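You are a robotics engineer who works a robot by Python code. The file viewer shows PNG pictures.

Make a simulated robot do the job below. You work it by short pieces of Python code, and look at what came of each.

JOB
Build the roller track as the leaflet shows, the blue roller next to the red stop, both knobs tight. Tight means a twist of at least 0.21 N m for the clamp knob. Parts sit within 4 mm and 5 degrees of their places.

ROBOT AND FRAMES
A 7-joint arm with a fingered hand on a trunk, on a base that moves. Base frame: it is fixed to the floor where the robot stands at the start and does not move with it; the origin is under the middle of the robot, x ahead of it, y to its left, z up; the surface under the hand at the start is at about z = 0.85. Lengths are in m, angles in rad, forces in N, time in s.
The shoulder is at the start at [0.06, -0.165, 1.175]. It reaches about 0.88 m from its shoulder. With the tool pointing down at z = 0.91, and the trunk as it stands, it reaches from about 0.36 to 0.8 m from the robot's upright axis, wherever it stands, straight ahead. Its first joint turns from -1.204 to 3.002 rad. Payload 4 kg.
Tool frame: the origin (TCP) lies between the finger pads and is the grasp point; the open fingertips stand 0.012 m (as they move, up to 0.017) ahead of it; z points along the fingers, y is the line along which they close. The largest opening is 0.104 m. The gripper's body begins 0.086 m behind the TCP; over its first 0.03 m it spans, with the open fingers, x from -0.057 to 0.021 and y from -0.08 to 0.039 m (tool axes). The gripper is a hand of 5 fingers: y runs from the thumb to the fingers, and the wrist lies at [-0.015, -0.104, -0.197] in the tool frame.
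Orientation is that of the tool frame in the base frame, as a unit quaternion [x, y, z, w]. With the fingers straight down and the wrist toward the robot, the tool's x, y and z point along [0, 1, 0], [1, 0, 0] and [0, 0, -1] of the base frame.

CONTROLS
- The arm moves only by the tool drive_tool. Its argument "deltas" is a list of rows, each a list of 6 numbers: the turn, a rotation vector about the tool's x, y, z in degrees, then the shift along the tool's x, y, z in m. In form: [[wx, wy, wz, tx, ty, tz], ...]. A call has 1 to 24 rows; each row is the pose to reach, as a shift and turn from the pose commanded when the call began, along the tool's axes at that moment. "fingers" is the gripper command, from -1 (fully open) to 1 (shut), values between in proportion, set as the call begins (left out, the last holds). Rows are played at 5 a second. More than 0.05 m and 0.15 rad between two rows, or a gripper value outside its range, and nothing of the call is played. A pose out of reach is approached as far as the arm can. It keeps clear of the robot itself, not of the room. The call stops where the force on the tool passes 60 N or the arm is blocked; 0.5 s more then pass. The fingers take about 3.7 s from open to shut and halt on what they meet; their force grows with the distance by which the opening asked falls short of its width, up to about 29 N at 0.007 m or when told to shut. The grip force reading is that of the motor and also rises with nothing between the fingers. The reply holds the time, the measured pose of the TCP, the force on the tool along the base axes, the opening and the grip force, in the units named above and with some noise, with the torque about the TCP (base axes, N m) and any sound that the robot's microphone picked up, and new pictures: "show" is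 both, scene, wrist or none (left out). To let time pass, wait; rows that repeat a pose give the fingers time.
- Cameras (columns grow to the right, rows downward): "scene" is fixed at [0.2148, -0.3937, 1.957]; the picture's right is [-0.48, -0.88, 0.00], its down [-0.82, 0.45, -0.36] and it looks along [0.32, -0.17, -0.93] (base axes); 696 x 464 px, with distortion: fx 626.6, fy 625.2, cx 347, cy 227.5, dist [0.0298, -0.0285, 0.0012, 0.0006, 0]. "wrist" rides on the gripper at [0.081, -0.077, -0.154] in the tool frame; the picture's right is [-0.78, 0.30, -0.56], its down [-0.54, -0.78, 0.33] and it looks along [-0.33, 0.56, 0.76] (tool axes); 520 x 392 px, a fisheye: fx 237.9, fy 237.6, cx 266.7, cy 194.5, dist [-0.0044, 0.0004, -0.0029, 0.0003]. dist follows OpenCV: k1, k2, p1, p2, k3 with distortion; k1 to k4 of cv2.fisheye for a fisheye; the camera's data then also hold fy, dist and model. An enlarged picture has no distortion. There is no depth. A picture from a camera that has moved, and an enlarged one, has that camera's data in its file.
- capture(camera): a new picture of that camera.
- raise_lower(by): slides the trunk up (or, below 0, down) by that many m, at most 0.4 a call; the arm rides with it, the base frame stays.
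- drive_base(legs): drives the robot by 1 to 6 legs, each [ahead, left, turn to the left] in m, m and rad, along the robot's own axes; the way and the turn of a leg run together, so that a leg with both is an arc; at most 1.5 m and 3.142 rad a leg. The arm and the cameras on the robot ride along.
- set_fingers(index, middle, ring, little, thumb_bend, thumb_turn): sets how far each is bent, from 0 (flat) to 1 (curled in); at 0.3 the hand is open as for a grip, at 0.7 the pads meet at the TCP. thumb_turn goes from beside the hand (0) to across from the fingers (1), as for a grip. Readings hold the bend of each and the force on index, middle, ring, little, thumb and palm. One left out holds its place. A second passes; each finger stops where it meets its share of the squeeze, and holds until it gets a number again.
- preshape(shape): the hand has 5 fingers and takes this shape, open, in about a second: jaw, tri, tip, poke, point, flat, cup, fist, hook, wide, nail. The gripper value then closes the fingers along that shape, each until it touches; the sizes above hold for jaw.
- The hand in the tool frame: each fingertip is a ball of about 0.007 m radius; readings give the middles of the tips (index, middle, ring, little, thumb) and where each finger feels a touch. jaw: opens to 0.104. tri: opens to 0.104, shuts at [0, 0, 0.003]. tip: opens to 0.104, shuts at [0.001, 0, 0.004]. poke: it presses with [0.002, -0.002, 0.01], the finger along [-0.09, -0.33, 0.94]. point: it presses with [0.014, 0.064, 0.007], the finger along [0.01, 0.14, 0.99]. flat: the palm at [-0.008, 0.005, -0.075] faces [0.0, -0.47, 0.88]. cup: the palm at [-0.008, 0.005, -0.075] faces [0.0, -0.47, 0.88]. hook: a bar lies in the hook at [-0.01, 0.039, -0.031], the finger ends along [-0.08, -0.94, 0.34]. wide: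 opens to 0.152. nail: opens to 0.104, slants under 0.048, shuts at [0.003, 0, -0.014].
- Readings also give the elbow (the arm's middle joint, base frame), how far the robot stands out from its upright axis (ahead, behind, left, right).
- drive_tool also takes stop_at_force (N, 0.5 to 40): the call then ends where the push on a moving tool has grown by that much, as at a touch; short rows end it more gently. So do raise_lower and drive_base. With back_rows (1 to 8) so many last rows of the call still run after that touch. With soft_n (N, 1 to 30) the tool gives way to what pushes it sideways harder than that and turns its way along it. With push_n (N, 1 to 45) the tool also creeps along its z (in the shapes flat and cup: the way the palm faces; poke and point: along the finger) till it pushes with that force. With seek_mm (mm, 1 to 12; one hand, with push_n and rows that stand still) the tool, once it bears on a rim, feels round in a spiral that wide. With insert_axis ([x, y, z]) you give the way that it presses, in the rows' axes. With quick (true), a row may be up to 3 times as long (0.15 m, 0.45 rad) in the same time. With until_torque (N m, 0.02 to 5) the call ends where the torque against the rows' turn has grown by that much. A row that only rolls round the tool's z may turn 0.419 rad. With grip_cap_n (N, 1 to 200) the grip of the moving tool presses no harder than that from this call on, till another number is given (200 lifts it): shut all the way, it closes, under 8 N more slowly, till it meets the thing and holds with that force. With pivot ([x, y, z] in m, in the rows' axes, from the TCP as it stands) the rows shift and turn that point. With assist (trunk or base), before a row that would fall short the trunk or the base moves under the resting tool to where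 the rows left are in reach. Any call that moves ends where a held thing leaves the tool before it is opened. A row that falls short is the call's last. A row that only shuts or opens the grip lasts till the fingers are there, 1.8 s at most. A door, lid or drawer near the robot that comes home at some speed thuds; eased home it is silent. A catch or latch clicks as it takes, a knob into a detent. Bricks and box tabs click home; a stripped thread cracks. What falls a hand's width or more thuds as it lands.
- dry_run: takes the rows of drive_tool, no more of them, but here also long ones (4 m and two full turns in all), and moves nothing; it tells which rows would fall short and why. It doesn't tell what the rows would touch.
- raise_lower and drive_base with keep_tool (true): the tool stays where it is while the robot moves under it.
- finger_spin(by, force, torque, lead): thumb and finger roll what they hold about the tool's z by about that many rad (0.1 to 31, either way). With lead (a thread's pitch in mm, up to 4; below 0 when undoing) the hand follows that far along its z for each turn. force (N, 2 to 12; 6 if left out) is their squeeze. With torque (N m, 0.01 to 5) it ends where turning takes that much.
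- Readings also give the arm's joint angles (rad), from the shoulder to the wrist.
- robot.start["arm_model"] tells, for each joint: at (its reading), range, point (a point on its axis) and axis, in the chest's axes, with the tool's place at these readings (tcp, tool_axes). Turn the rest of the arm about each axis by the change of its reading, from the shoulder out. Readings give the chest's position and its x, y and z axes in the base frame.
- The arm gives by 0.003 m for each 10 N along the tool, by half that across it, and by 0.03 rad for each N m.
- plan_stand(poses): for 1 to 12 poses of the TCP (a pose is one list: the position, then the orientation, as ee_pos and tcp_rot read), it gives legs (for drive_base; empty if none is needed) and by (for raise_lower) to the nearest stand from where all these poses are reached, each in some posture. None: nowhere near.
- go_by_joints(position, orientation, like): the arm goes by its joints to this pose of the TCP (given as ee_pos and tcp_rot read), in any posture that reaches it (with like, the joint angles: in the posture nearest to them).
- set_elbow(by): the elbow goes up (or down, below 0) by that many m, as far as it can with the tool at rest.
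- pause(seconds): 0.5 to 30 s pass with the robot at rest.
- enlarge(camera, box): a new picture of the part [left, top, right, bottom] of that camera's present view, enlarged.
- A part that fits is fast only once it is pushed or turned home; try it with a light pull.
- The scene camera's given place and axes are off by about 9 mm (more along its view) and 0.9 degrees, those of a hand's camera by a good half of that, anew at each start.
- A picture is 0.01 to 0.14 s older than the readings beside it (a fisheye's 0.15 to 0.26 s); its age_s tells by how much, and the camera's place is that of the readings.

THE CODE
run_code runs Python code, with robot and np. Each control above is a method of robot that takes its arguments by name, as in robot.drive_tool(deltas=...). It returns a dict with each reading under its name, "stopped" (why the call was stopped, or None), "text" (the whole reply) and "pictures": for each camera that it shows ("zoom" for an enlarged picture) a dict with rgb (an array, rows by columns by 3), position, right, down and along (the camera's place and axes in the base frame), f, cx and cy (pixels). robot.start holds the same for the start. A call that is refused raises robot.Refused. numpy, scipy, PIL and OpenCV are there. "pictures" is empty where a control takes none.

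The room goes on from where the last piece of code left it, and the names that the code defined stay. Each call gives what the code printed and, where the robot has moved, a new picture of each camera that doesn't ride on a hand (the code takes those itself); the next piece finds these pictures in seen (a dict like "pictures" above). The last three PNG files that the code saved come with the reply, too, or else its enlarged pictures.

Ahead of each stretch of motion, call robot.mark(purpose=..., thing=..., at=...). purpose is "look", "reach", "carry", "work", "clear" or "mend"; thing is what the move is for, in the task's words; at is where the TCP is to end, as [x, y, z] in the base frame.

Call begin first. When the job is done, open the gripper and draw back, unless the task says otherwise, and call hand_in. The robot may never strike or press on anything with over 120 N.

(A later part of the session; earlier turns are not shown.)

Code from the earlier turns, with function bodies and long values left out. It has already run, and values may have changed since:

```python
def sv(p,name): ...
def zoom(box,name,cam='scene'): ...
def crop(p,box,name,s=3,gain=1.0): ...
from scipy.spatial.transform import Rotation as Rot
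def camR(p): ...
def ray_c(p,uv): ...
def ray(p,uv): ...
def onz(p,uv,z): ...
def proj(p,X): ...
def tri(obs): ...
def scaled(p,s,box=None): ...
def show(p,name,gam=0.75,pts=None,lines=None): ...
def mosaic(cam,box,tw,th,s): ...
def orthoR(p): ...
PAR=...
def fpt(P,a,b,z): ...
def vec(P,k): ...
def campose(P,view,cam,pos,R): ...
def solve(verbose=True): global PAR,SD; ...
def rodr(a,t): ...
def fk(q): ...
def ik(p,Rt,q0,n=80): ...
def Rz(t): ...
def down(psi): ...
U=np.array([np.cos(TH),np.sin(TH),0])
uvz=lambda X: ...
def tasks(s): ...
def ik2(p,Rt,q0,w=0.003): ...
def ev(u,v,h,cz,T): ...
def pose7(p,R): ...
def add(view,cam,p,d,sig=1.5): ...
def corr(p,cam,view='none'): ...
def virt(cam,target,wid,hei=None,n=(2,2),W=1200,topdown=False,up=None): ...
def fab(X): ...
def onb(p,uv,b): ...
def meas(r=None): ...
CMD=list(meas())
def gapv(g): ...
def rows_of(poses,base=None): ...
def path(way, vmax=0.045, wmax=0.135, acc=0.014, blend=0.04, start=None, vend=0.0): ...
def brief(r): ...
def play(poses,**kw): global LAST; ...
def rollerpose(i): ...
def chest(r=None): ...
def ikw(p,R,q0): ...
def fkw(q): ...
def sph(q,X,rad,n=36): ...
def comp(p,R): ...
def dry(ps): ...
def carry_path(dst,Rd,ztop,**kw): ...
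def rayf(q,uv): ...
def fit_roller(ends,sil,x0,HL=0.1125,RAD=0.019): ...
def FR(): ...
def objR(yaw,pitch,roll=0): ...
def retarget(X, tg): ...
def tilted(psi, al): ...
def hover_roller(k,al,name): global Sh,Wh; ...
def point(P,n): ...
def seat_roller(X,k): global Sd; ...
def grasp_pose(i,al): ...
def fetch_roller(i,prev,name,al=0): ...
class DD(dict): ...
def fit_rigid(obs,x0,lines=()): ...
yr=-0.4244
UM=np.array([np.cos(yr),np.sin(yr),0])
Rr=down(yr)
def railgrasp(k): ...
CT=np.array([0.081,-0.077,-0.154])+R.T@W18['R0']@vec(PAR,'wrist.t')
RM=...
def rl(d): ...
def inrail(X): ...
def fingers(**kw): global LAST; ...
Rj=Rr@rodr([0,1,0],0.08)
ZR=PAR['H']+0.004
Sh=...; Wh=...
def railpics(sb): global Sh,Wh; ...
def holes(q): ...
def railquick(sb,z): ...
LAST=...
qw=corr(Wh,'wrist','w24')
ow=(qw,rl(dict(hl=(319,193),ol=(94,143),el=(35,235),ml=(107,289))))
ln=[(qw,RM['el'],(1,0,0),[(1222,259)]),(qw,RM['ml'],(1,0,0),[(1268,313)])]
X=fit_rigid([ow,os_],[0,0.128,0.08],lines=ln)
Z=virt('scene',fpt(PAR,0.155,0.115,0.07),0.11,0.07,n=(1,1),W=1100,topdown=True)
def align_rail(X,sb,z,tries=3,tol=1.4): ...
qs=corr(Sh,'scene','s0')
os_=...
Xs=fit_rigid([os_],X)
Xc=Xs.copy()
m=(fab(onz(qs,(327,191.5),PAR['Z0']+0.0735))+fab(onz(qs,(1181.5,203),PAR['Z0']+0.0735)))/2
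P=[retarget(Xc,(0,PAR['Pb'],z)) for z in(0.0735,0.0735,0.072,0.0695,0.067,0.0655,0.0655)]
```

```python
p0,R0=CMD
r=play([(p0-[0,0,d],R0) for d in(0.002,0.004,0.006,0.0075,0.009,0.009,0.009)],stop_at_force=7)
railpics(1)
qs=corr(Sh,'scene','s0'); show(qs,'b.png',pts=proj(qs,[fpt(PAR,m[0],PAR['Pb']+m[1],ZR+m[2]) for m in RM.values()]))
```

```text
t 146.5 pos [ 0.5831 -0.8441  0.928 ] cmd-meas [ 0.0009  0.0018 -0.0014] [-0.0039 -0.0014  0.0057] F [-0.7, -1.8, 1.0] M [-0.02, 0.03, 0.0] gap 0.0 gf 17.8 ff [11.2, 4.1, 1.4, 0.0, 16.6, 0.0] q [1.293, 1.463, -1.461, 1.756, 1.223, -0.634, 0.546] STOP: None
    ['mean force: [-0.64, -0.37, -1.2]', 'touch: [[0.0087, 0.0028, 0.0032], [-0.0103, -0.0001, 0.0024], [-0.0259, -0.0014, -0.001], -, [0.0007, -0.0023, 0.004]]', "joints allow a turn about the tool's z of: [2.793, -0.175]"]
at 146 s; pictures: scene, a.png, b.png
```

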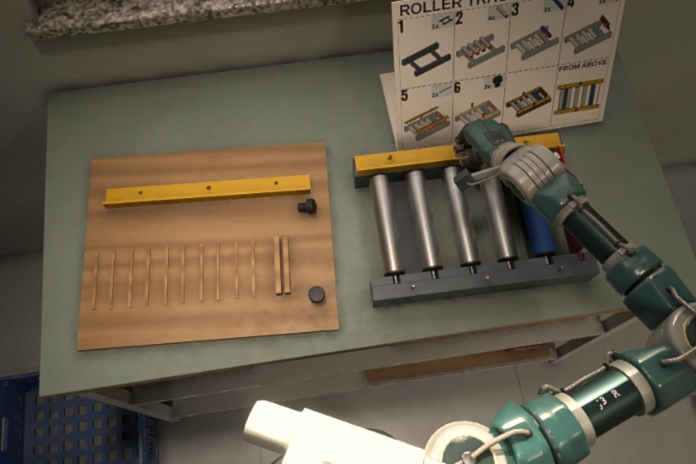

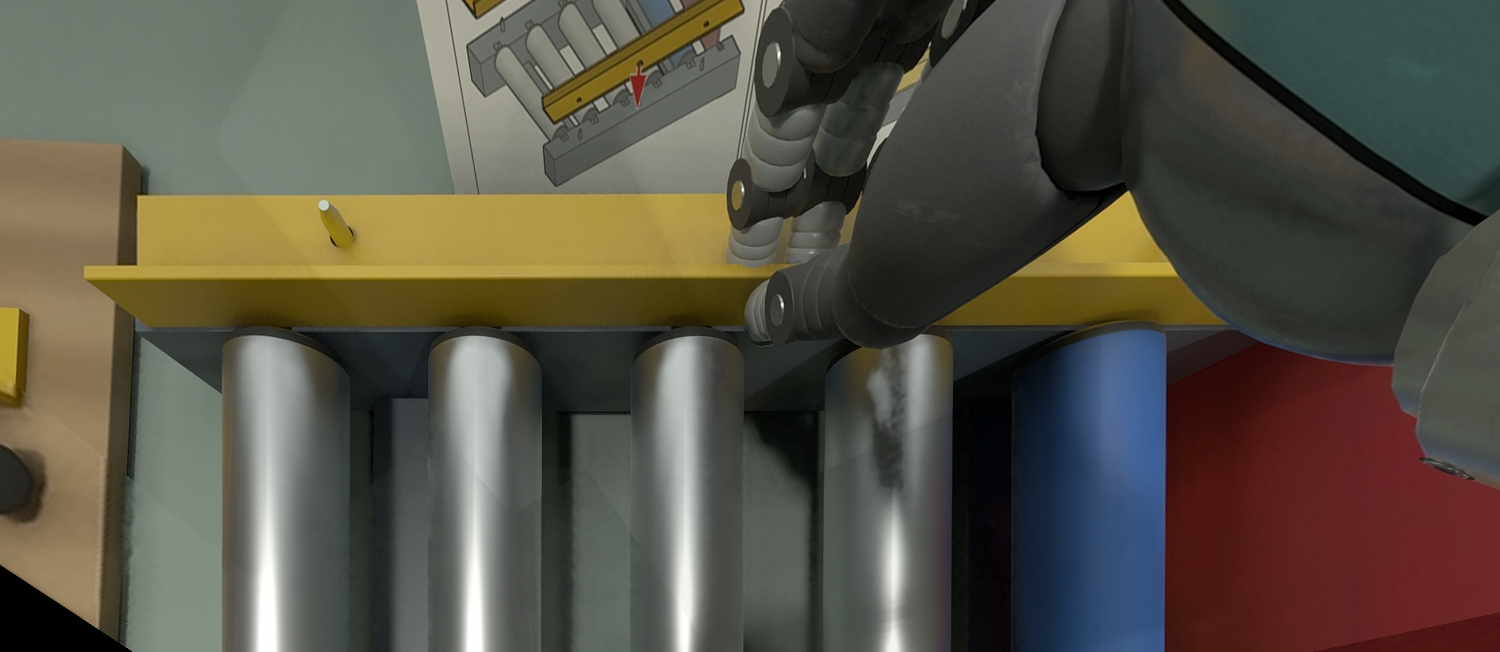

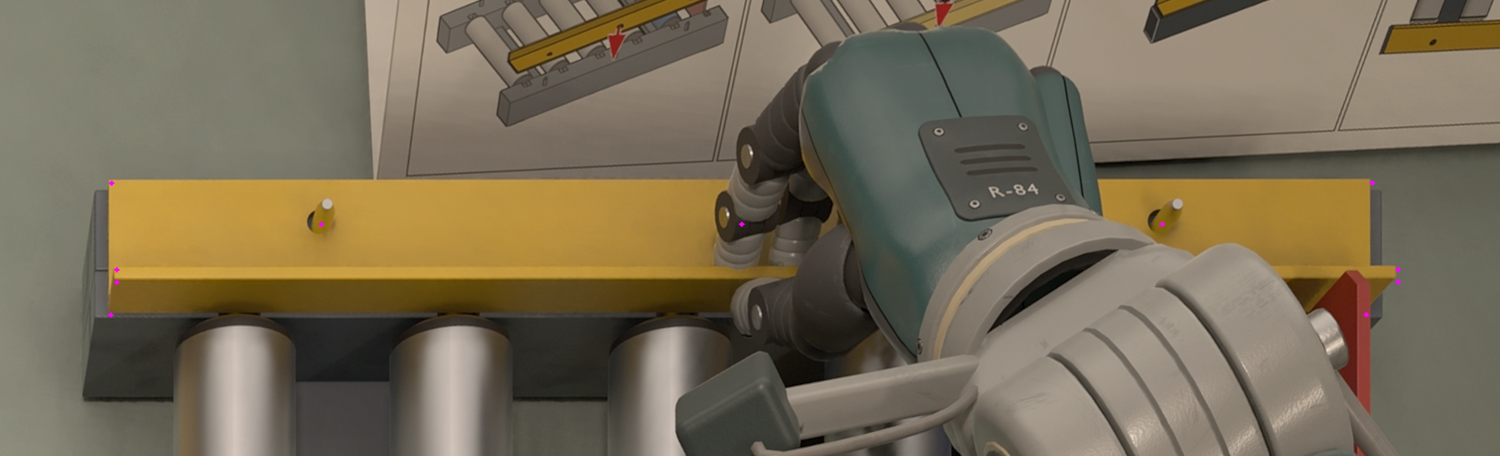

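```python
cF=fpt(PAR,0,0,0); pN=cF+Rz(np.pi)@(CMD[0]-cF); RN=Rz(np.pi)@CMD[1]; RF=CMD[1].copy(); pF=CMD[0].copy()
print(uvz(pN),LAST['chest position'])
for dz in(0,0.1,0.2):
    for s in([1.7,1.1,-2.,1.7,1.9,-1.8,-2.6],[2.2,1.1,-2.4,1.7,1.9,-1.8,-2.6],[1.8,1.1,-2.1,1.7,-1.2,1.8,0.5],[1.2,1,-1.,1.7,-1.2,-1.8,2.8],[0.5,0.3,0.5,1.7,-2,-1.6,2.]):
        q,e=ikw(pN-[0,0,dz],RN,s); print(dz,np.round(q,2),round(e,4),'elbow',np.round(fk(q)[2][3],2))
GA=railgrasp('A')
def turn_path(p0,R0,p1,R1,sgn,n,ztop):
    rv=Rot.from_matrix(Rz(-sgn*np.pi)@R1@R0.T).as_rotvec(); out=[]
    for t in np.linspace(0,1,n+1)[1:]:
        p=p0+(p1-p0)*t; p[2]=ztop; out.append((p,Rz(sgn*np.pi*t)@Rot.from_rotvec(rv*t).as_matrix()@R0))
    return out
for sgn in(1,-1):
    ps=[(pF+[0,0,0.05],RF),(GA+[0,0,0.1],Rj),(GA,Rj),(GA+[0,0,0.1],Rj)]+turn_path(GA,Rj,pN,RN,sgn,16,0.99)+[(pN+[0,0,0.03],RN),(pN,RN)]
    print(sgn); dry(ps)
```

```text
[ 0.6471 -0.5665  0.9266] [0.1207, -0.3386, 1.1702]
0 [ 1.92  1.09 -2.25  1.68  2.03 -1.94 -2.56] 0.0001 elbow [ 0.22 -0.45  0.05]
0 [ 1.92  1.09 -2.25  1.68  2.03 -1.94 -2.56] 0.0001 elbow [ 0.22 -0.45  0.05]
0 [ 1.94  1.08 -2.28  1.68 -1.1   1.93  0.58] 0.0 elbow [ 0.22 -0.45  0.05]
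0 [ 1.12 -0.37  1.19  1.66 -2.01 -1.98  1.78] 0.0058 elbow [ 0.35 -0.05 -0.13]
0 [ 1.12 -0.37  1.19  1.66 -2.01 -1.98  1.78] 0.0058 elbow [ 0.35 -0.05 -0.13]
0.1 [ 1.57  1.05 -2.08  1.57  1.9  -1.81 -2.59] 0.0 elbow [ 0.24 -0.45 -0.01]
0.1 [ 1.57  1.05 -2.08  1.57  1.9  -1.81 -2.59] 0.0 elbow [ 0.24 -0.45 -0.01]
0.1 [ 1.59  1.05 -2.12  1.57 -1.23  1.79  0.54] 0.0 elbow [ 0.24 -0.45 -0.  ]
0.1 [ 0.96 -0.37  1.23  1.57 -1.79 -1.93  1.97] 0.0001 elbow [ 0.33 -0.06 -0.18]
0.1 [ 0.96 -0.37  1.23  1.57 -1.79 -1.93  1.97] 0.0001 elbow [ 0.33 -0.06 -0.18]
0.2 [ 1.25  0.95 -1.93  1.36  1.78 -1.69 -2.67] 0.0 elbow [ 0.26 -0.43 -0.07]
0.2 [ 1.25  0.95 -1.93  1.36  1.78 -1.69 -2.67] 0.0 elbow [ 0.26 -0.43 -0.07]
0.2 [ 1.28  0.94 -1.98  1.36 -1.33  1.67  0.47] 0.0 elbow [ 0.26 -0.43 -0.07]
0.2 [ 1.19 -0.32  1.84  1.36 -2.02 -1.5   2.27] 0.0002 elbow [ 0.36 -0.07 -0.13]
0.2 [ 1.28 -0.29  1.98  1.36 -2.14 -1.42  2.31] 0.0003 elbow [ 0.37 -0.08 -0.1 ]
1
every row is in reach
-1
would fall short: row 14, 15, 16, 17, 18, 19, 20 (row 14: joint 3, 7 at its end (1 is at the shoulder); short by 0.009 m and 0.052 rad; another posture of the arm reaches the last pose; with assist the robot looks for a place from which the rows are in reach)
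at 146 s; pictures: scene
```

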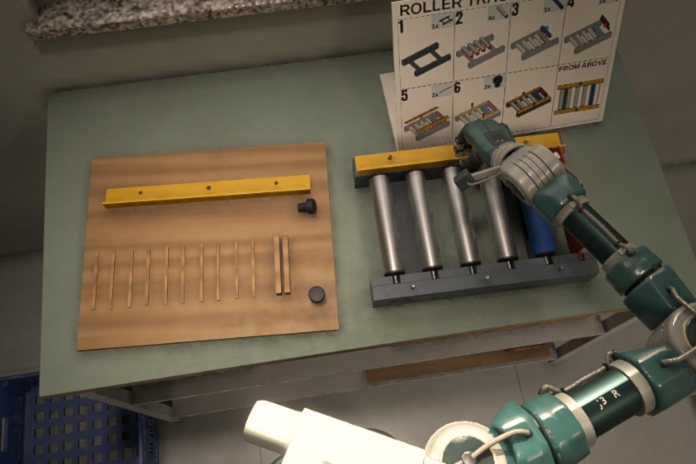

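```python
robot.mark(purpose='clear',thing='first rail',at=[float(x) for x in CMD[0]+[0,0,0.08]])
r=play([tuple(CMD)],fingers=gapv(0.014)); print(r['fingertips'])
if max(r['finger forces'])<4:
    r=robot.raise_lower(by=0.08); LAST=r; CMD[0]=CMD[0]+[0,0,0.08]; brief(r)
    RA=Rz(yr-PAR['fyaw'])@RF; GA=railgrasp('A')-0.005*Rr[:,0]+[0,0,0.0005]
    ps=path([(GA+[0,0,0.07],RA),(GA+[0,0,0.02],RA)],blend=0.04,acc=0.012)
    if dry(ps+[(GA,RA)]):
        robot.mark(purpose='reach',thing='second rail',at=[float(x) for x in GA])
        r=play(ps+ps[-1:]*2,fingers=gapv(0.024)); print(r['fingertips'])
        W25=virt('wrist',GA,0.3,0.2,n=(3,2),W=1400,topdown=True,up=UM); show(W25,'a.png')
        Sf=virt('scene',fpt(PAR,0,0,0.06),0.46,0.32,n=(4,3),W=1400,topdown=True); show(Sf,'b.png')
```

```text
t 147.8 pos [ 0.5842 -0.8423  0.9271] cmd-meas [-0.0002 -0.     -0.0005] [-0.0037 -0.0014  0.0041] F [1.1, 0.0, -0.5] M [0.0, 0.0, -0.04] gap 0.0142 gf 0.1 ff [0.0, 0.0, 0.1, 0.1, 0.0, 0.0] q [1.292, 1.463, -1.461, 1.756, 1.225, -0.632, 0.545] STOP: None
    ['mean force: [-0.18, -0.47, -0.03]', "joints allow a turn about the tool's z of: [2.793, -0.175]"]
[[0.0059, 0.0138, 0.0042], [-0.011, 0.0143, 0.004], [-0.0266, 0.014, 0.0004], [-0.0433, 0.0161, -0.0119], [0.0002, -0.0146, 0.0031]]
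t 149.3 pos [ 0.5847 -0.842   1.0067] cmd-meas [-0.0007 -0.0003 -0.0001] [-0.0049  0.0002  0.0041] F [-0.2, 0.1, -0.2] M [-0.06, 0.01, -0.02] gap 0.0143 gf 0.0 ff [0.1, 0.1, 0.0, 0.0, 0.1, 0.1] q [1.302, 1.457, -1.484, 1.751, 1.218, -0.62, 0.55] STOP: None
every row is in reach
t 152.8 pos [ 0.7654 -0.3989  0.9   ] cmd-meas [ 0.0004 -0.0001 -0.0011] [-0.0034 -0.0019 -0.0027] F [-0.6, -0.9, 1.2] M [0.03, 0.02, 0.01] gap 0.024 gf 0.1 ff [0.1, 0.0, 0.1, 0.0, 0.0, 0.0] q [1.175, 0.276, -1.546, 1.435, 0.398, -1.178, 1.531] STOP: None
    ['mean force: [0.23, 0.55, -0.05]', "joints allow a turn about the tool's z of: [1.571, -0.873]"]
[[0.0055, 0.0186, 0.0047], [-0.0106, 0.0186, 0.0041], [-0.0269, 0.0186, 0.0], [-0.0426, 0.0216, -0.0124], [0.0008, -0.0202, 0.0032]]
at 153 s; pictures: scene, a.png, b.png
```

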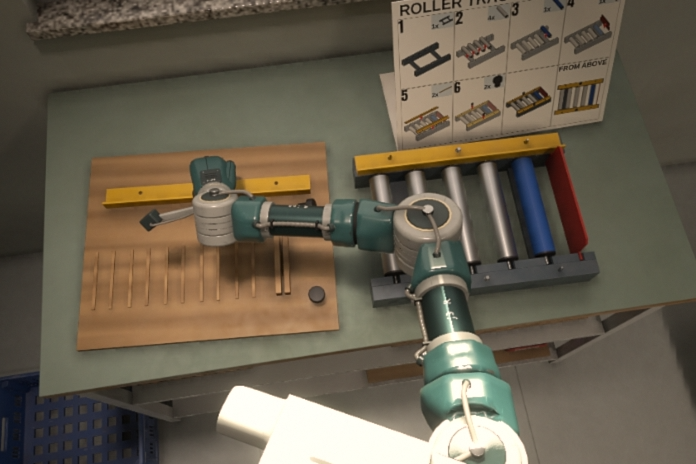

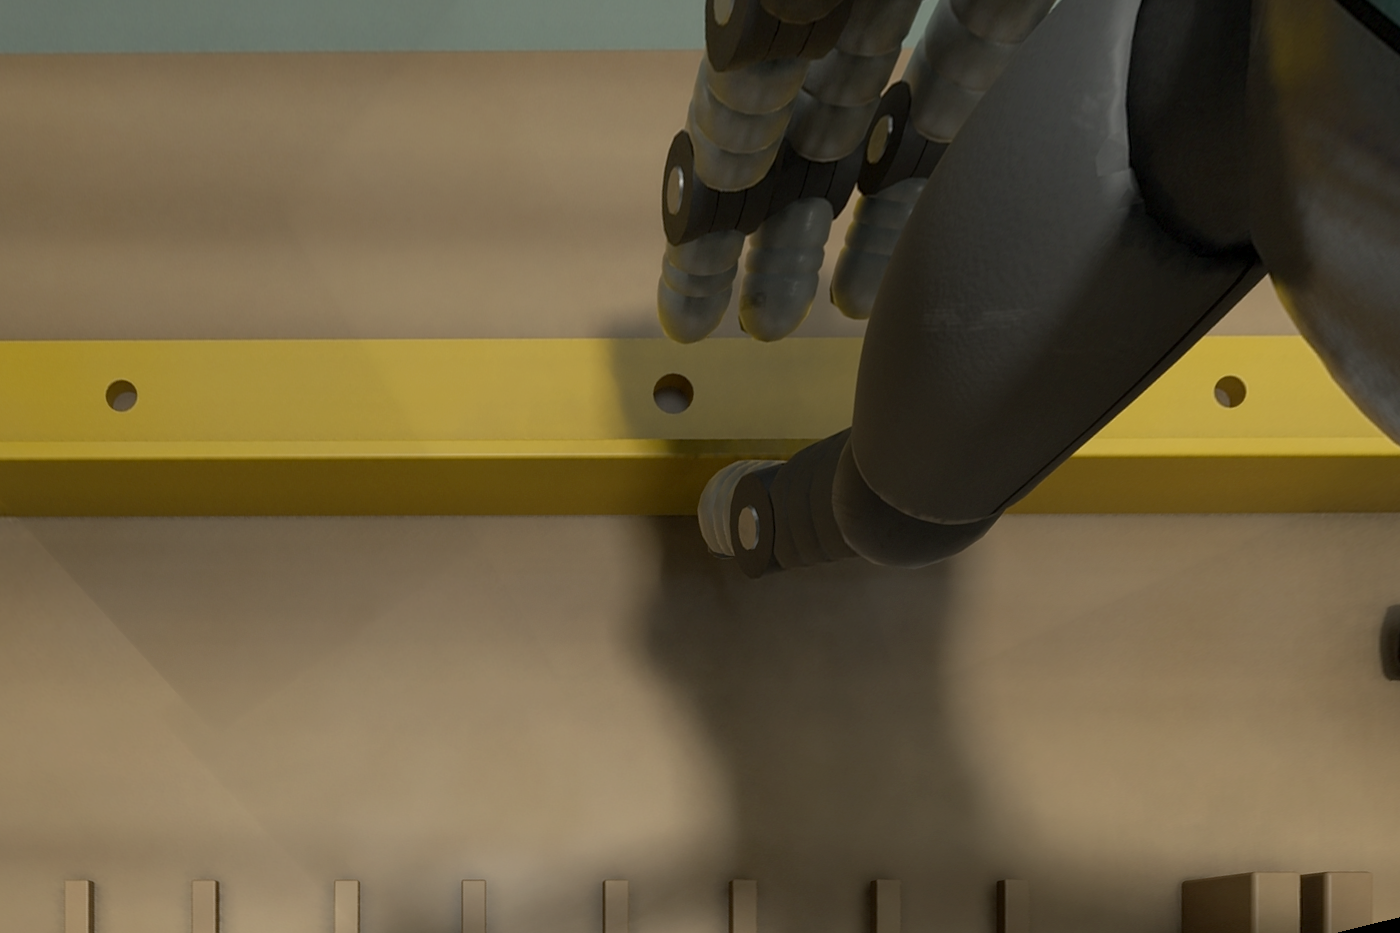

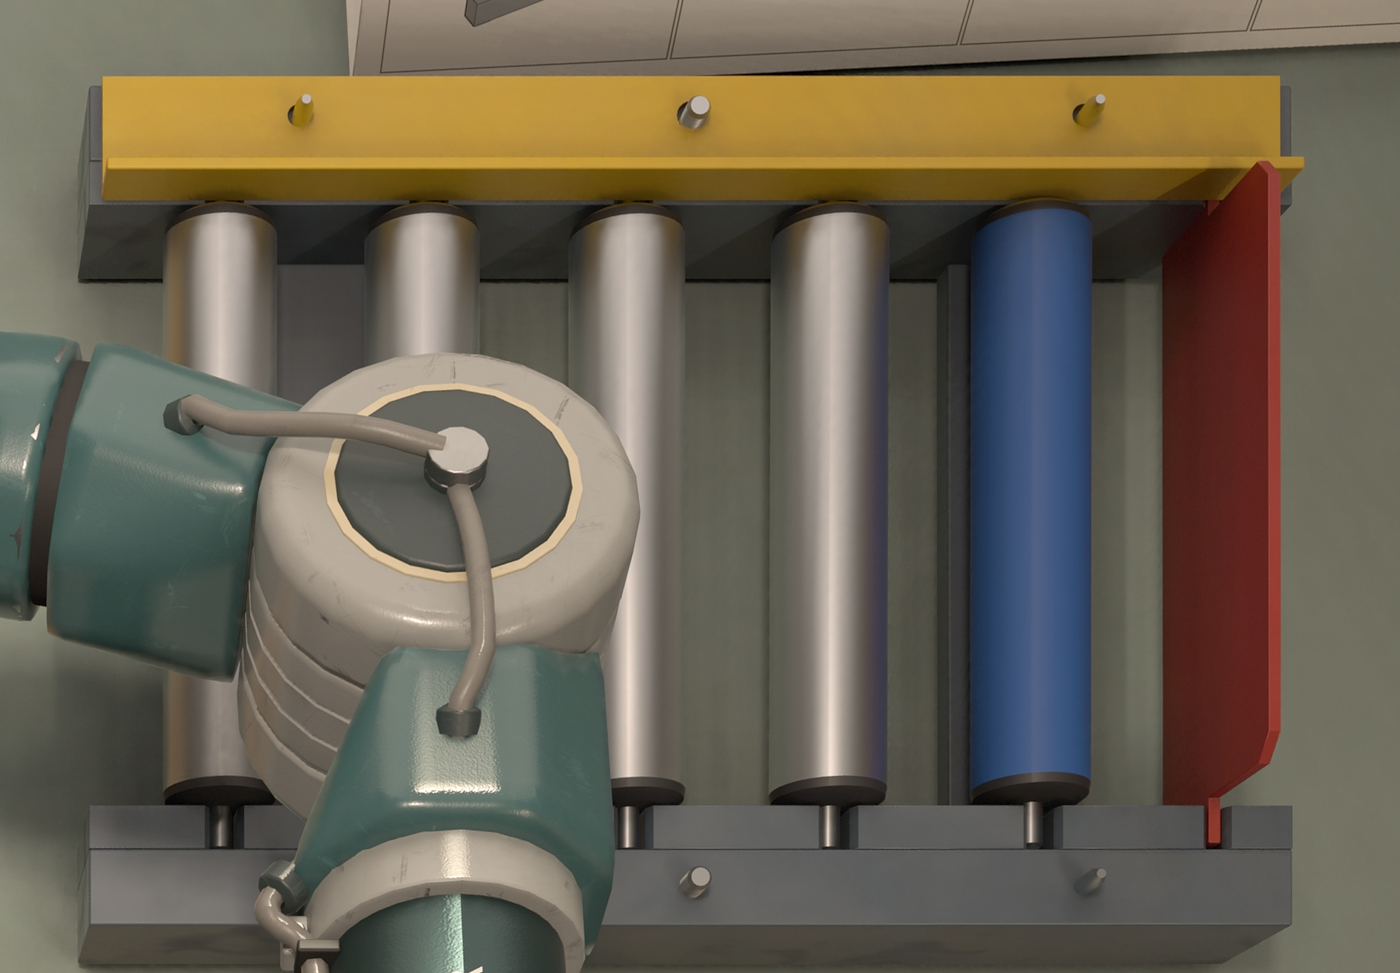

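```python
add('w25','wrist',W25,{'h_Al':(121.5,395.5),'h_Ac':(673,393.5),'h_Ar':(1230,391.5)},1.5)
solve(False); qw=corr(W25,'wrist','w25'); G=railgrasp('A'); p,R=meas(); pt=qw['position']-R@CT; print('tcp by camera',Rr.T@(pt-G),'by reading',Rr.T@(p-G))
vis={}
for nm,uv,k in(('index',(690,308),0),('middle',(776,305),1),('thumb',(742,505),4)):
    tp=pt+R@np.array(LAST['fingertips'][k]); vis[nm]=Rr.T@(onz(qw,uv,tp[2])-G); print(nm,vis[nm],Rr.T@(tp-G))
d=np.array([-vis['thumb'][0],-(vis['thumb'][1]+vis['index'][1])/2,(pt-G)[2]+0.0003]); print(d)
if np.abs(d[:2]).max()<0.006:
    GA=CMD[0]+Rr@d
    r=play(path([(GA,RA)],vmax=0.006,acc=0.004),stop_at_force=4)
    if not r['stopped']:
        r=play([tuple(CMD)]*3,fingers=1,grip_cap_n=18); print(r['fingertips'],r['bend'])
    W26=virt('wrist',GA,0.3,0.2,n=(3,2),W=1400,topdown=True,up=UM); show(W26,'a.png')
```

```text
rms 0.4384762057583077 bad []
tcp by camera [-0.0038 -0.0005 -0.021 ] by reading [-0.0051 -0.0003 -0.0221]
index [ 0.0055  0.017  -0.02  ] [ 0.0044  0.0177 -0.02  ]
middle [-0.0116  0.0185 -0.0187] [-0.0116  0.0198 -0.0187]
thumb [-0.0064 -0.018  -0.0148] [-0.0049 -0.0199 -0.0148]
[0.0064 0.0005 0.0213]
at 153 s; pictures: none, as the robot has not moved
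```

```python
GA=CMD[0]+Rr@np.array([0.006,0.0005,0.0205])
r=play(path([(GA,RA)],vmax=0.006,acc=0.004),stop_at_force=4)
if not r['stopped']:
    r=play([tuple(CMD)]*3,fingers=1,grip_cap_n=18); print(r['fingertips'],r['bend'])
W26=virt('wrist',GA,0.3,0.2,n=(3,2),W=1400,topdown=True,up=UM); show(W26,'a.png')
```

```text
t 154.5 pos [ 0.7682 -0.3941  0.8801] cmd-meas [ 0.0005  0.0004 -0.0017] [-0.0061 -0.0015 -0.003 ] F [1.0, -0.7, 1.2] M [-0.01, 0.0, 0.0] gap 0.024 gf 0.1 ff [0.0, 0.0, 0.0, 0.0, 0.0, 0.0] q [1.141, 0.244, -1.552, 1.374, 0.367, -1.143, 1.539] STOP: None
    ["joints allow a turn about the tool's z of: [1.571, -0.873]"]
t 156.4 pos [ 0.7683 -0.3941  0.8779] cmd-meas [0.0004 0.0004 0.0005] [-0.001  -0.0051 -0.0026] F [-1.0, -1.0, -0.4] M [-0.04, 0.07, 0.03] gap 0.0 gf 17.1 ff [11.4, 2.6, 3.0, 0.7, 17.8, 0.0] q [1.141, 0.244, -1.553, 1.374, 0.367, -1.141, 1.536] STOP: None
    ['mean force: [0.23, 0.01, 0.21]', 'touch: [[0.008, 0.0014, 0.0032], [-0.011, -0.0011, 0.0021], [-0.0265, -0.0037, -0.0002], [-0.0421, -0.0039, -0.0108], [0.0007, -0.0037, 0.0031]]', "joints allow a turn about the tool's z of: [1.571, -0.873]"]
[[0.0069, 0.0046, 0.004], [-0.0105, 0.0028, 0.003], [-0.0278, 0.0008, 0.0012], [-0.0436, 0.001, -0.0127], [0.0017, -0.0089, 0.0023]] [0.7, 0.71, 0.71, 0.72, 0.69, 1.0]
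at 156 s; pictures: scene, a.png
```

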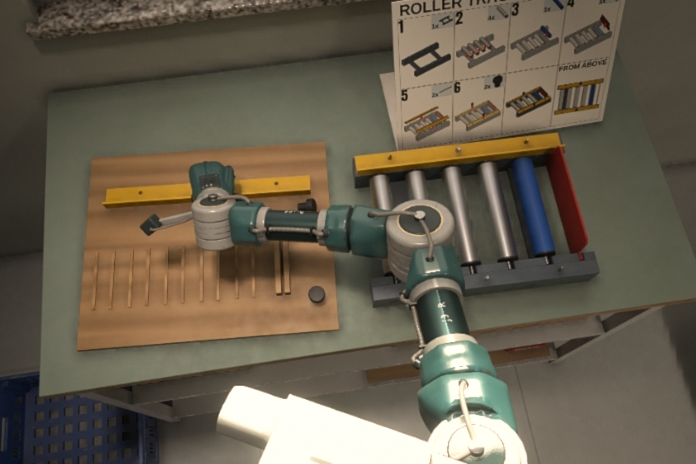

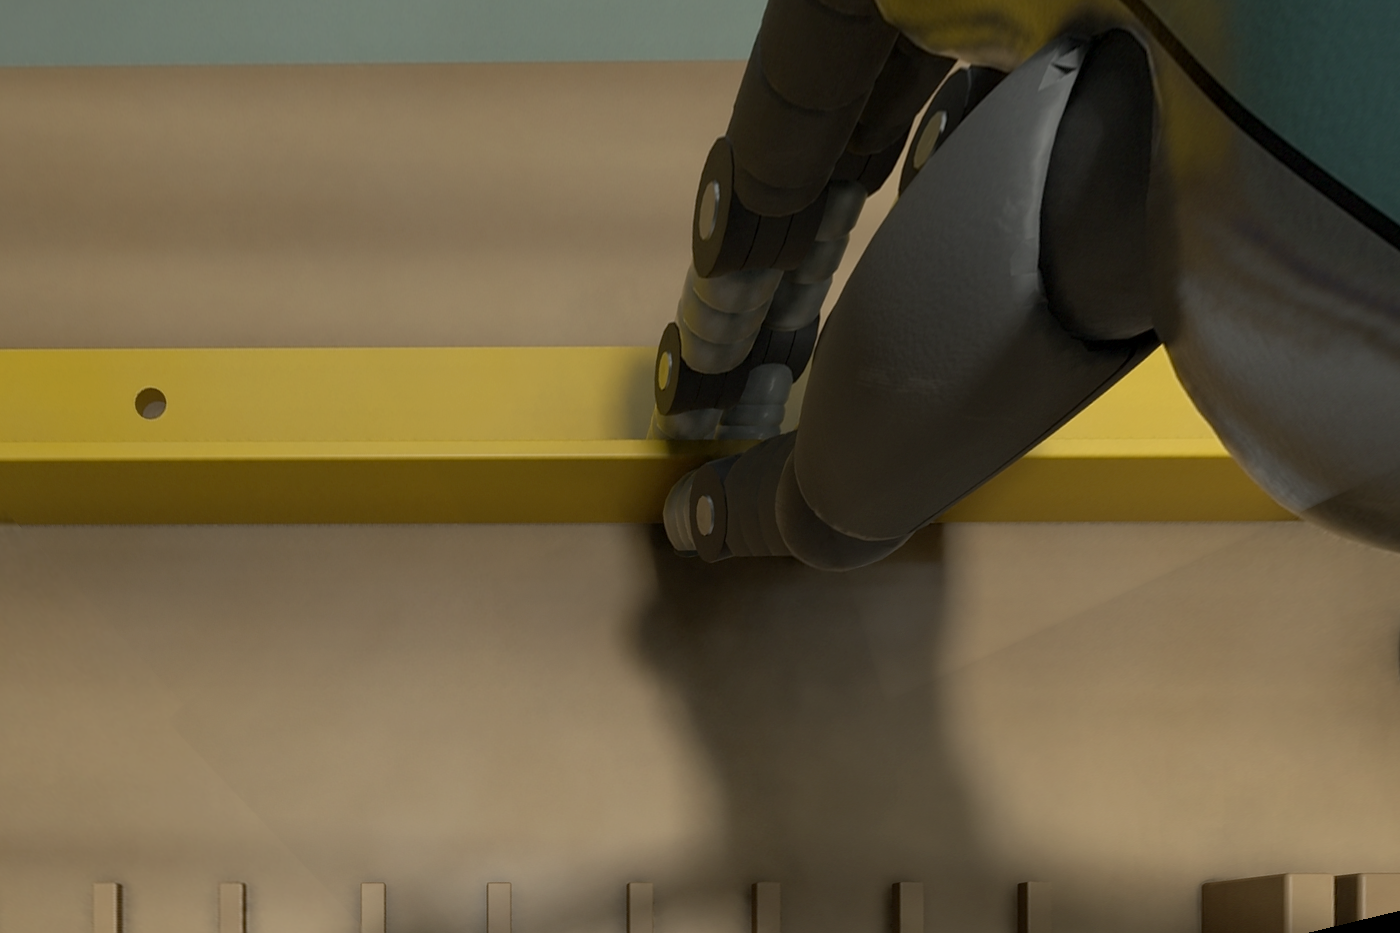

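```python
robot.mark(purpose='carry',thing='second rail',at=[float(x) for x in pN])
p0,R0=CMD
ps=[(p0+[0,0,z]+u*UM,Rz(w)@R0) for z,u,w in((.001,.001,.012),(.002,.003,.025),(.004,.007,.037),(.006,.012,.046),(.009,.017,.052),(.013,.021,.056),(.018,.024,.059),(.022,.025,.06),(.024,.025,.06),(.024,.025,.06),(.024,.025,.06))]
r=play(ps); print(r['fingertips'])
Sb=virt('scene',GA+0.02*UM,0.46,0.2,n=(3,2),W=1500,topdown=True,up=UM); show(Sb,'b.png')
W27=virt('wrist',GA+0.03*Rr[:,0]+0.03*UM,0.44,0.2,n=(4,2),W=1500,topdown=True,up=UM); show(W27,'c.png')
```

```text
t 158.7 pos [ 0.7907 -0.4034  0.9026] cmd-meas [ 0.0008 -0.0006 -0.0002] [-0.0021 -0.0056  0.007 ] F [0.5, 0.4, -2.5] M [0.01, 0.0, 0.02] gap 0.0 gf 17.9 ff [11.4, 2.1, 2.1, 0.1, 15.4, 0.0] q [1.204, 0.255, -1.543, 1.333, 0.459, -1.075, 1.435] STOP: None
    ['mean force: [-0.02, 0.13, -1.83]', 'touch: [[0.0052, 0.0018, 0.004], [-0.0088, -0.0012, 0.002], [-0.0259, -0.0049, -0.0019], -, [-0.0001, -0.0029, 0.0038]]', "joints allow a turn about the tool's z of: [1.396, -0.873]"]
[[0.0041, 0.0065, 0.0051], [-0.0105, 0.0028, 0.003], [-0.0273, 0.0001, -0.0011], [-0.0421, 0.0013, -0.0129], [0.0007, -0.0079, 0.0017]]
at 159 s; pictures: scene, b.png, c.png
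```

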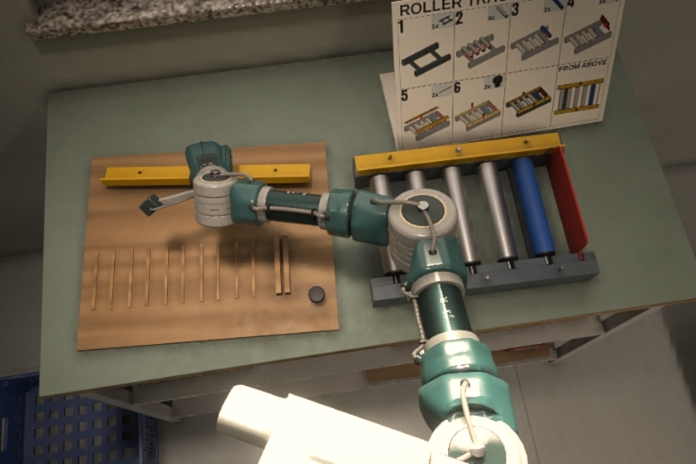

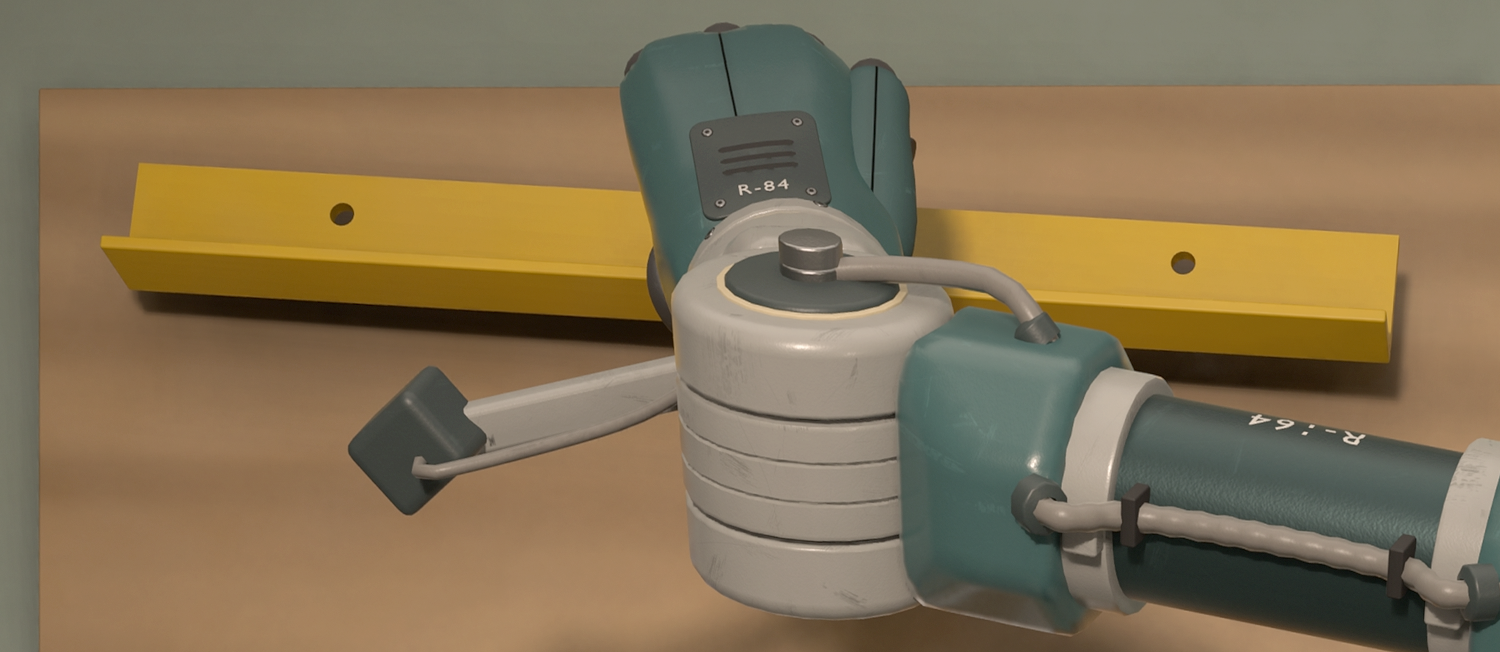

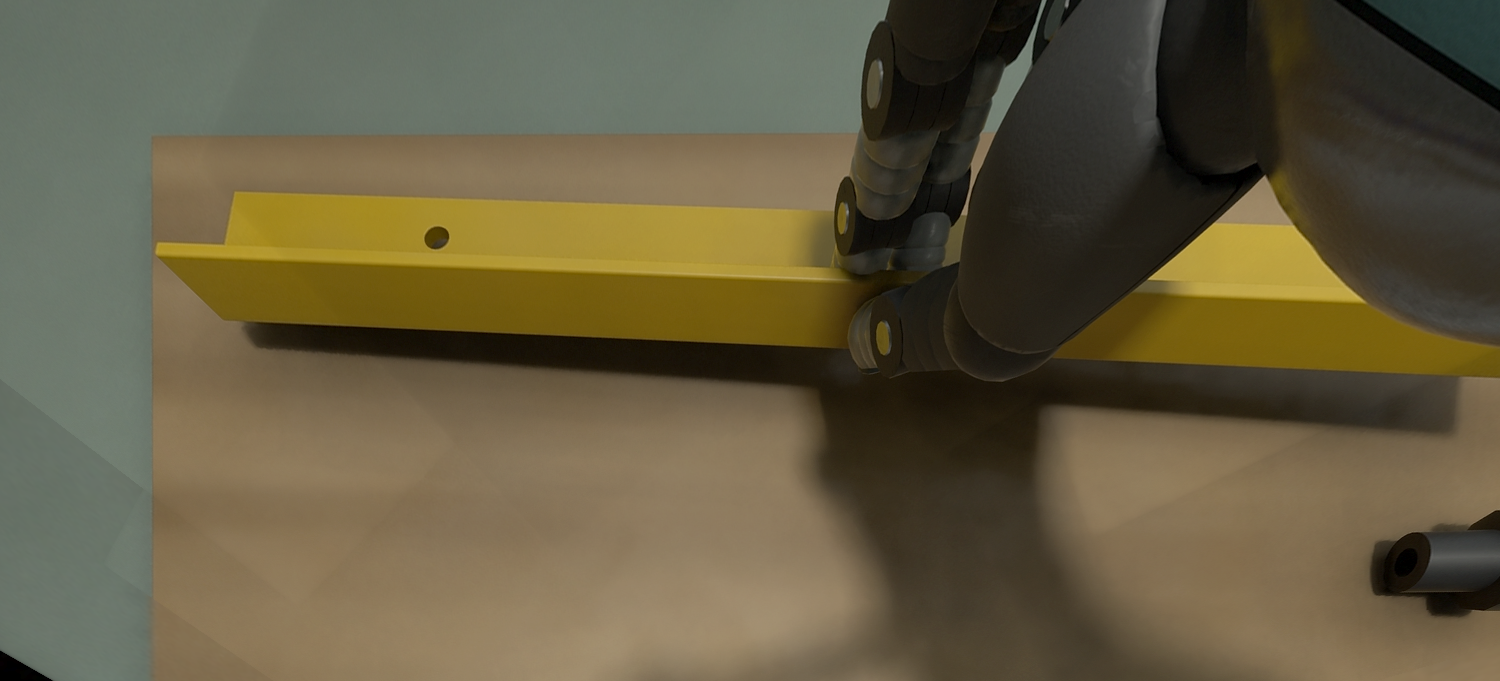

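```python
add('w27','wrist',W27,{'m_tl':(152,136)},1.5); solve(False)
qw=corr(W27,'wrist','w27'); qs=corr(Sb,'scene','s0')
ow=(qw,rl(dict(hl=(437,237.5),ol=(235,191),el=(156,255),ml=(223,320)))); os_=(qs,rl(dict(hl=(342,214),hr=(1183,263),ol=(139,163),el=(101,247),ml=(130,290),er=(1384,322),mr=(1388,362),**{'or':(1399,235)})))
ln=[(qw,RM['el'],(1,0,0),[(1360,302)]),(qw,RM['ml'],(1,0,0),[(1490,376)])]
X=fit_rigid([ow,os_],fab(point(PAR,'h_Ac'))+[0,0.02,0.02],lines=ln); inrail(X)
def retarget2(X,tg):
    # as retarget, with a half turn
    D=Rz(np.pi)@objR(*X[3:]).T; return fpt(PAR,*tg)+D@(CMD[0]-fpt(PAR,*X[:3])),D@CMD[1]
Xc=X.copy(); Xc[4]+=0.04
Pend=retarget2(Xc,(0,-PAR['Pb'],ZR)); Ph=retarget2(Xc,(0,-PAR['Pb']-0.012,ZR+0.047))
for dz in(0,0.08): print(dz,ikw(Pend[0]-[0,0,dz],Pend[1],[1.57,1.05,-2.08,1.57,1.9,-1.81,-2.59]),ikw(Ph[0]-[0,0,dz],Ph[1],[1.57,1.05,-2.08,1.57,1.9,-1.81,-2.59]))
p0,R0=CMD; rv=Rot.from_matrix(Rz(-np.pi)@Ph[1]@R0.T).as_rotvec()
Rt=lambda t:Rz(np.pi*t)@Rot.from_rotvec(rv*t).as_matrix()@R0
a=p0+[0,0,0.075]; b=Ph[0].copy(); b[2]=a[2]+0.01
way=[(a,R0)]+[(a+(b-a)*t-U*0.07*np.sin(np.pi*t),Rt(t)) for t in np.linspace(0,1,9)[1:]]+[Ph]
ps=path(way,vmax=0.026,wmax=0.125,acc=0.005,blend=0.03); print(len(ps)); dry(ps+[Pend])
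Dr=R0.T@FR()@Rz(X[3])@rodr([1,0,0],X[4])@rodr([0,1,0],X[5]); cr=R0.T@(fpt(PAR,*X[:3])-p0)
for p,R in ps[::3]+ps[-1:]: print(fab(p),[fab(p+R@(cr+Dr@np.array(RM[k]))) for k in('ol','or')])
```

```text
rms 0.43821564413087816 bad []
pose a,b,z,yaw,pitch(about a),roll(about b) [-0.4771  0.1596  0.0297 -0.1301 -0.1116 -0.0353] res [0.8 0.9 0.7 0.7 0.9 0.4 1.4 0.9 1.1 0.7 0.3 0.6 0.6 0.6]
tips in rail frame [array([-0.007 , -0.0221,  0.0129]), array([ 0.0082, -0.0221,  0.0122]), array([ 0.0002, -0.0354,  0.0118])] rail rot in tool [-0.2561 -0.1523 -0.2575]
0 (array([ 1.6555,  0.996 , -2.1919,  1.5726,  1.893 , -1.8734, -2.6862]), np.float64(5.175256773796725e-05)) (array([ 1.8232,  1.0453, -2.2664,  1.6824,  1.9495, -1.9297, -2.6451]), np.float64(5.88986170993131e-05))
0.08 (array([ 1.3953,  0.9292, -2.071 ,  1.4219,  1.7986, -1.7821, -2.7294]), np.float64(4.574740807346741e-05)) (array([ 1.544 ,  1.0018, -2.1373,  1.5688,  1.8434, -1.8287, -2.6732]), np.float64(4.468346486059257e-05))
34
would fall short: row 22, 23, 24 (row 22: joint 4 at its end (1 is at the shoulder); short by 0.008 m and 2.653 rad; another posture of the arm reaches the last pose; with assist the robot looks for a place from which the rows are in reach)
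[-0.4811  0.1345  0.0524] [array([-0.669 ,  0.1967,  0.0249]), array([-0.282 ,  0.1476,  0.0386])]
[-0.4811  0.1345  0.0927] [array([-0.669 ,  0.1967,  0.0651]), array([-0.282 ,  0.1476,  0.0788])]
[-0.442   0.097   0.1248] [array([-0.6398,  0.1079,  0.0981]), array([-0.2533,  0.162 ,  0.1104])]
[-0.3872  0.0468  0.1259] [array([-0.5756, -0.0149,  0.1004]), array([-0.2352,  0.176 ,  0.111 ])]
[-0.3324  0.0015  0.1271] [array([-0.4857, -0.1244,  0.1027]), array([-0.2379,  0.1772,  0.1116])]
[-0.2776 -0.0367  0.1282] [array([-0.3748, -0.2097,  0.105 ]), array([-0.2537,  0.1613,  0.1123])]
[-0.2228 -0.0665  0.1293] [array([-0.2506, -0.2632,  0.1072]), array([-0.2727,  0.1266,  0.1129])]
[-0.1681 -0.0877  0.1305] [array([-0.1226, -0.2811,  0.1094]), array([-0.2848,  0.074 ,  0.1136])]
[-0.1133 -0.101   0.1316] [array([-0.0007, -0.2648,  0.1116]), array([-0.2809,  0.007 ,  0.1144])]
[-0.0586 -0.1083  0.1328] [array([ 0.1059, -0.2202,  0.1138]), array([-0.254 , -0.0689,  0.1151])]
[-0.0116 -0.1118  0.1323] [array([ 0.1798, -0.1665,  0.1142]), array([-0.2094, -0.1359,  0.1144])]
[ 0.0001 -0.1126  0.1217] [array([ 0.1952, -0.1519,  0.1037]), array([-0.1952, -0.1524,  0.1037])]
[ 0.0001 -0.1126  0.1217] [array([ 0.1952, -0.1519,  0.1037]), array([-0.1952, -0.1524,  0.1037])]
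at 159 s; pictures: scene
```

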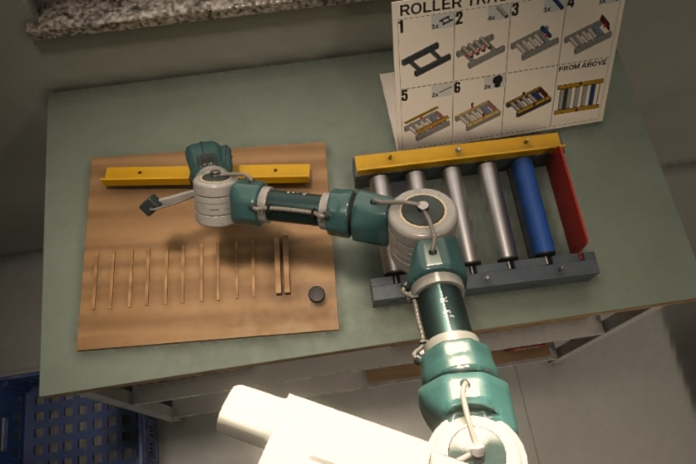

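```python
def rows_of(poses,base=None):
    p0,R0=base or CMD; out=[]; prev=np.zeros(3)
    for p,R in poses:
        v=Rot.from_matrix(R0.T@R).as_rotvec(); n=np.linalg.norm(v)
        if n>1e-6:
            alt=v*(1-2*np.pi/n)
            if np.linalg.norm(alt-prev)<np.linalg.norm(v-prev): v=alt
        prev=v; out.append([float(x) for x in np.r_[np.degrees(v),R0.T@(p-p0)]])
    return out
if dry(ps+[Pend]):
    r=robot.raise_lower(by=0.07); LAST=r; CMD[0]=CMD[0]+[0,0,0.07]; brief(r); print(r['fingertips'])
    ps=path(way[1:],vmax=0.026,wmax=0.125,acc=0.004,blend=0.03); print(len(ps))
    if not r['stopped'] and r['finger forces'][4]>10 and dry(ps+[Pend]):
        ps=path(way[1:],vmax=0.03,wmax=0.145,acc=0.005,blend=0.03); print(len(ps))
        r=play(ps+ps[-1:]*2); print(r['fingertips'])
        railpics(-1)
```

```text
every row is in reach
t 160.2 pos [ 0.7923 -0.4035  0.9739] cmd-meas [-0.0008 -0.0005 -0.0015] [-0.0019 -0.0055  0.0042] F [0.5, 0.2, -2.2] M [0.03, 0.03, 0.04] gap 0.0 gf 17.8 ff [12.8, 1.7, 3.3, 0.8, 18.2, 0.0] q [1.21, 0.253, -1.553, 1.33, 0.463, -1.07, 1.442] STOP: None
    ['touch: [[0.0062, 0.0007, 0.004], [-0.0108, -0.001, 0.0027], [-0.0266, -0.0033, -0.0015], [-0.0419, -0.0037, -0.0107], [-0.0008, -0.0044, 0.0031]]']
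[[0.0058, 0.0054, 0.0047], [-0.0107, 0.0033, 0.004], [-0.0275, 0.0011, 0.0006], [-0.0421, 0.0013, -0.0129], [-0.0002, -0.0095, 0.0017]]
33
every row is in reach
29
t 167.1 pos [ 0.3852 -0.7619  0.9762] cmd-meas [ 0.0003  0.0004 -0.0011] [ 0.0015 -0.0016  0.0001] F [0.5, -0.4, -2.2] M [0.0, 0.0, -0.01] gap 0.0 gf 17.4 ff [11.5, 1.6, 2.5, 0.0, 15.5, 0.0] q [1.436, 1.045, -1.936, 1.6, 1.787, -1.937, -2.621] STOP: None
    ['mean force: [-0.09, 0.31, -2.28]', 'touch: [[0.0038, 0.0023, 0.0031], [-0.0086, -0.0009, 0.002], [-0.0259, -0.0041, -0.0005], -, [-0.0014, -0.004, 0.0033]]', "joints allow a turn about the tool's z of: [5.236, -0.524]"]
[[0.0039, 0.0068, 0.0033], [-0.0107, 0.0033, 0.004], [-0.0263, 0.0015, 0.0007], [-0.0421, 0.0013, -0.0129], [0.0003, -0.0079, 0.0019]]
at 167 s; pictures: scene, a.png, b.png
```

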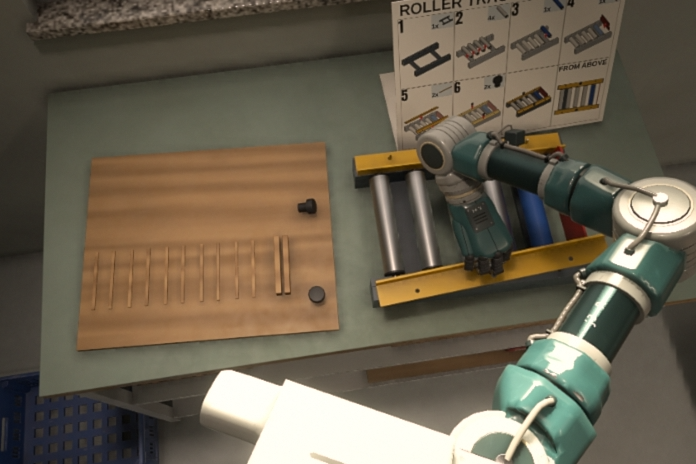

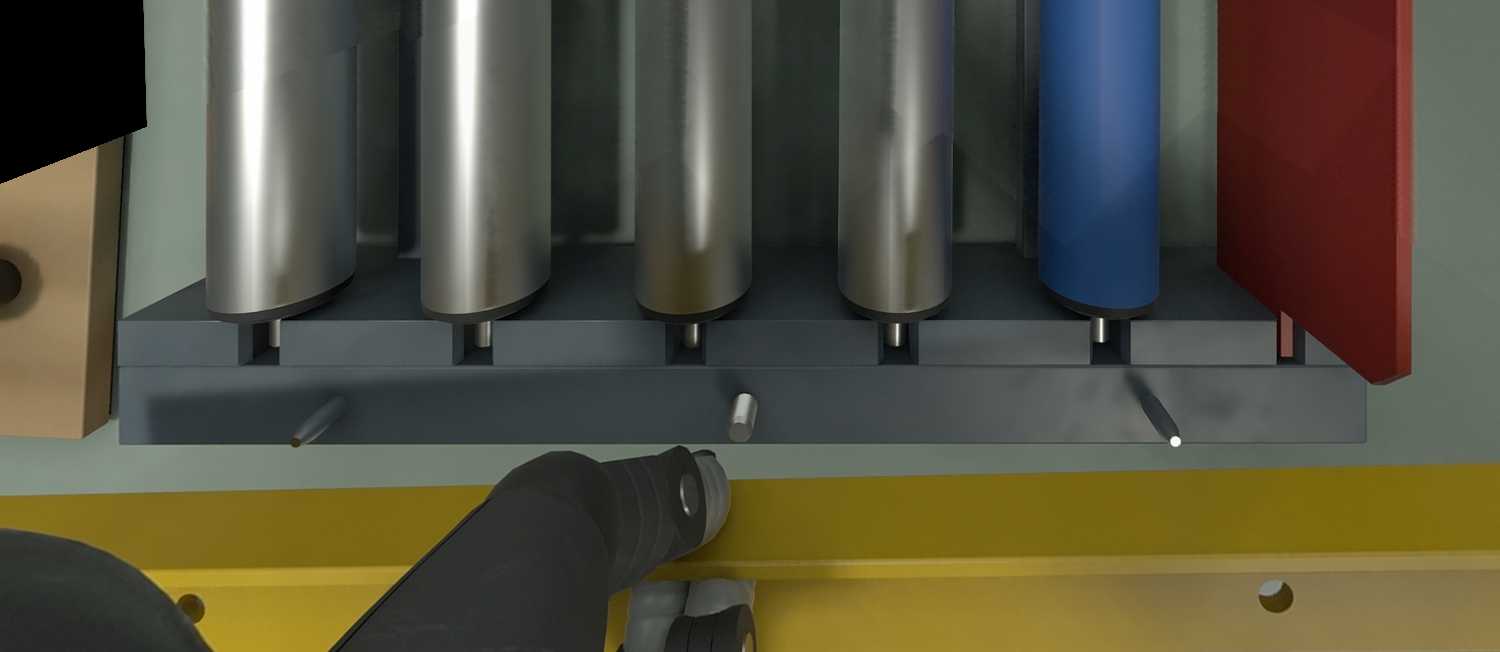

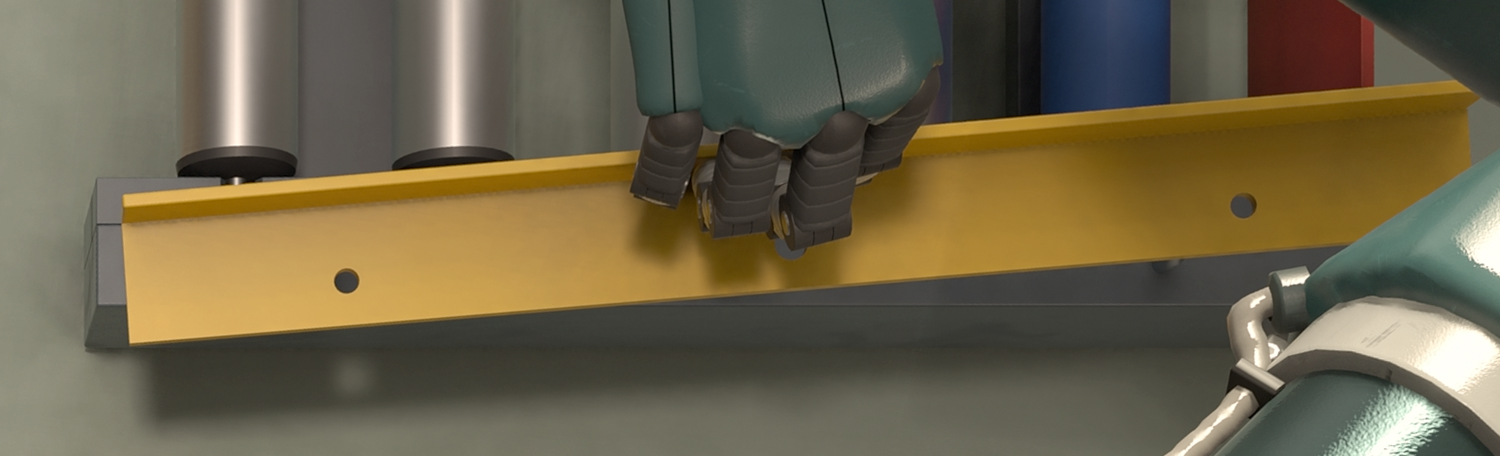

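```python
print(railquick(-1,0.104).ravel())
r=robot.pause(seconds=0.6); LAST=r; print(railquick(-1,0.104).ravel(),r['finger forces'])
def railpics2():
    global Wh,Sh
    Wh=virt('wrist',fpt(PAR,0.025,-0.14,0.06),0.48,0.16,n=(4,2),W=1500,topdown=True); show(Wh,'a.png')
    Sh=virt('scene',fpt(PAR,0,-0.12,0.06),0.46,0.14,n=(4,1),W=1500,topdown=True); show(Sh,'b.png')
railpics2()
```

```text
[ -0.0321 -18.2186   4.8313   3.9933]
[ -0.1034 -18.1783   4.7453   4.0324] [11.4, 1.7, 2.5, 0.1, 15.7, 0.0]
at 168 s; pictures: scene, a.png, b.png
```

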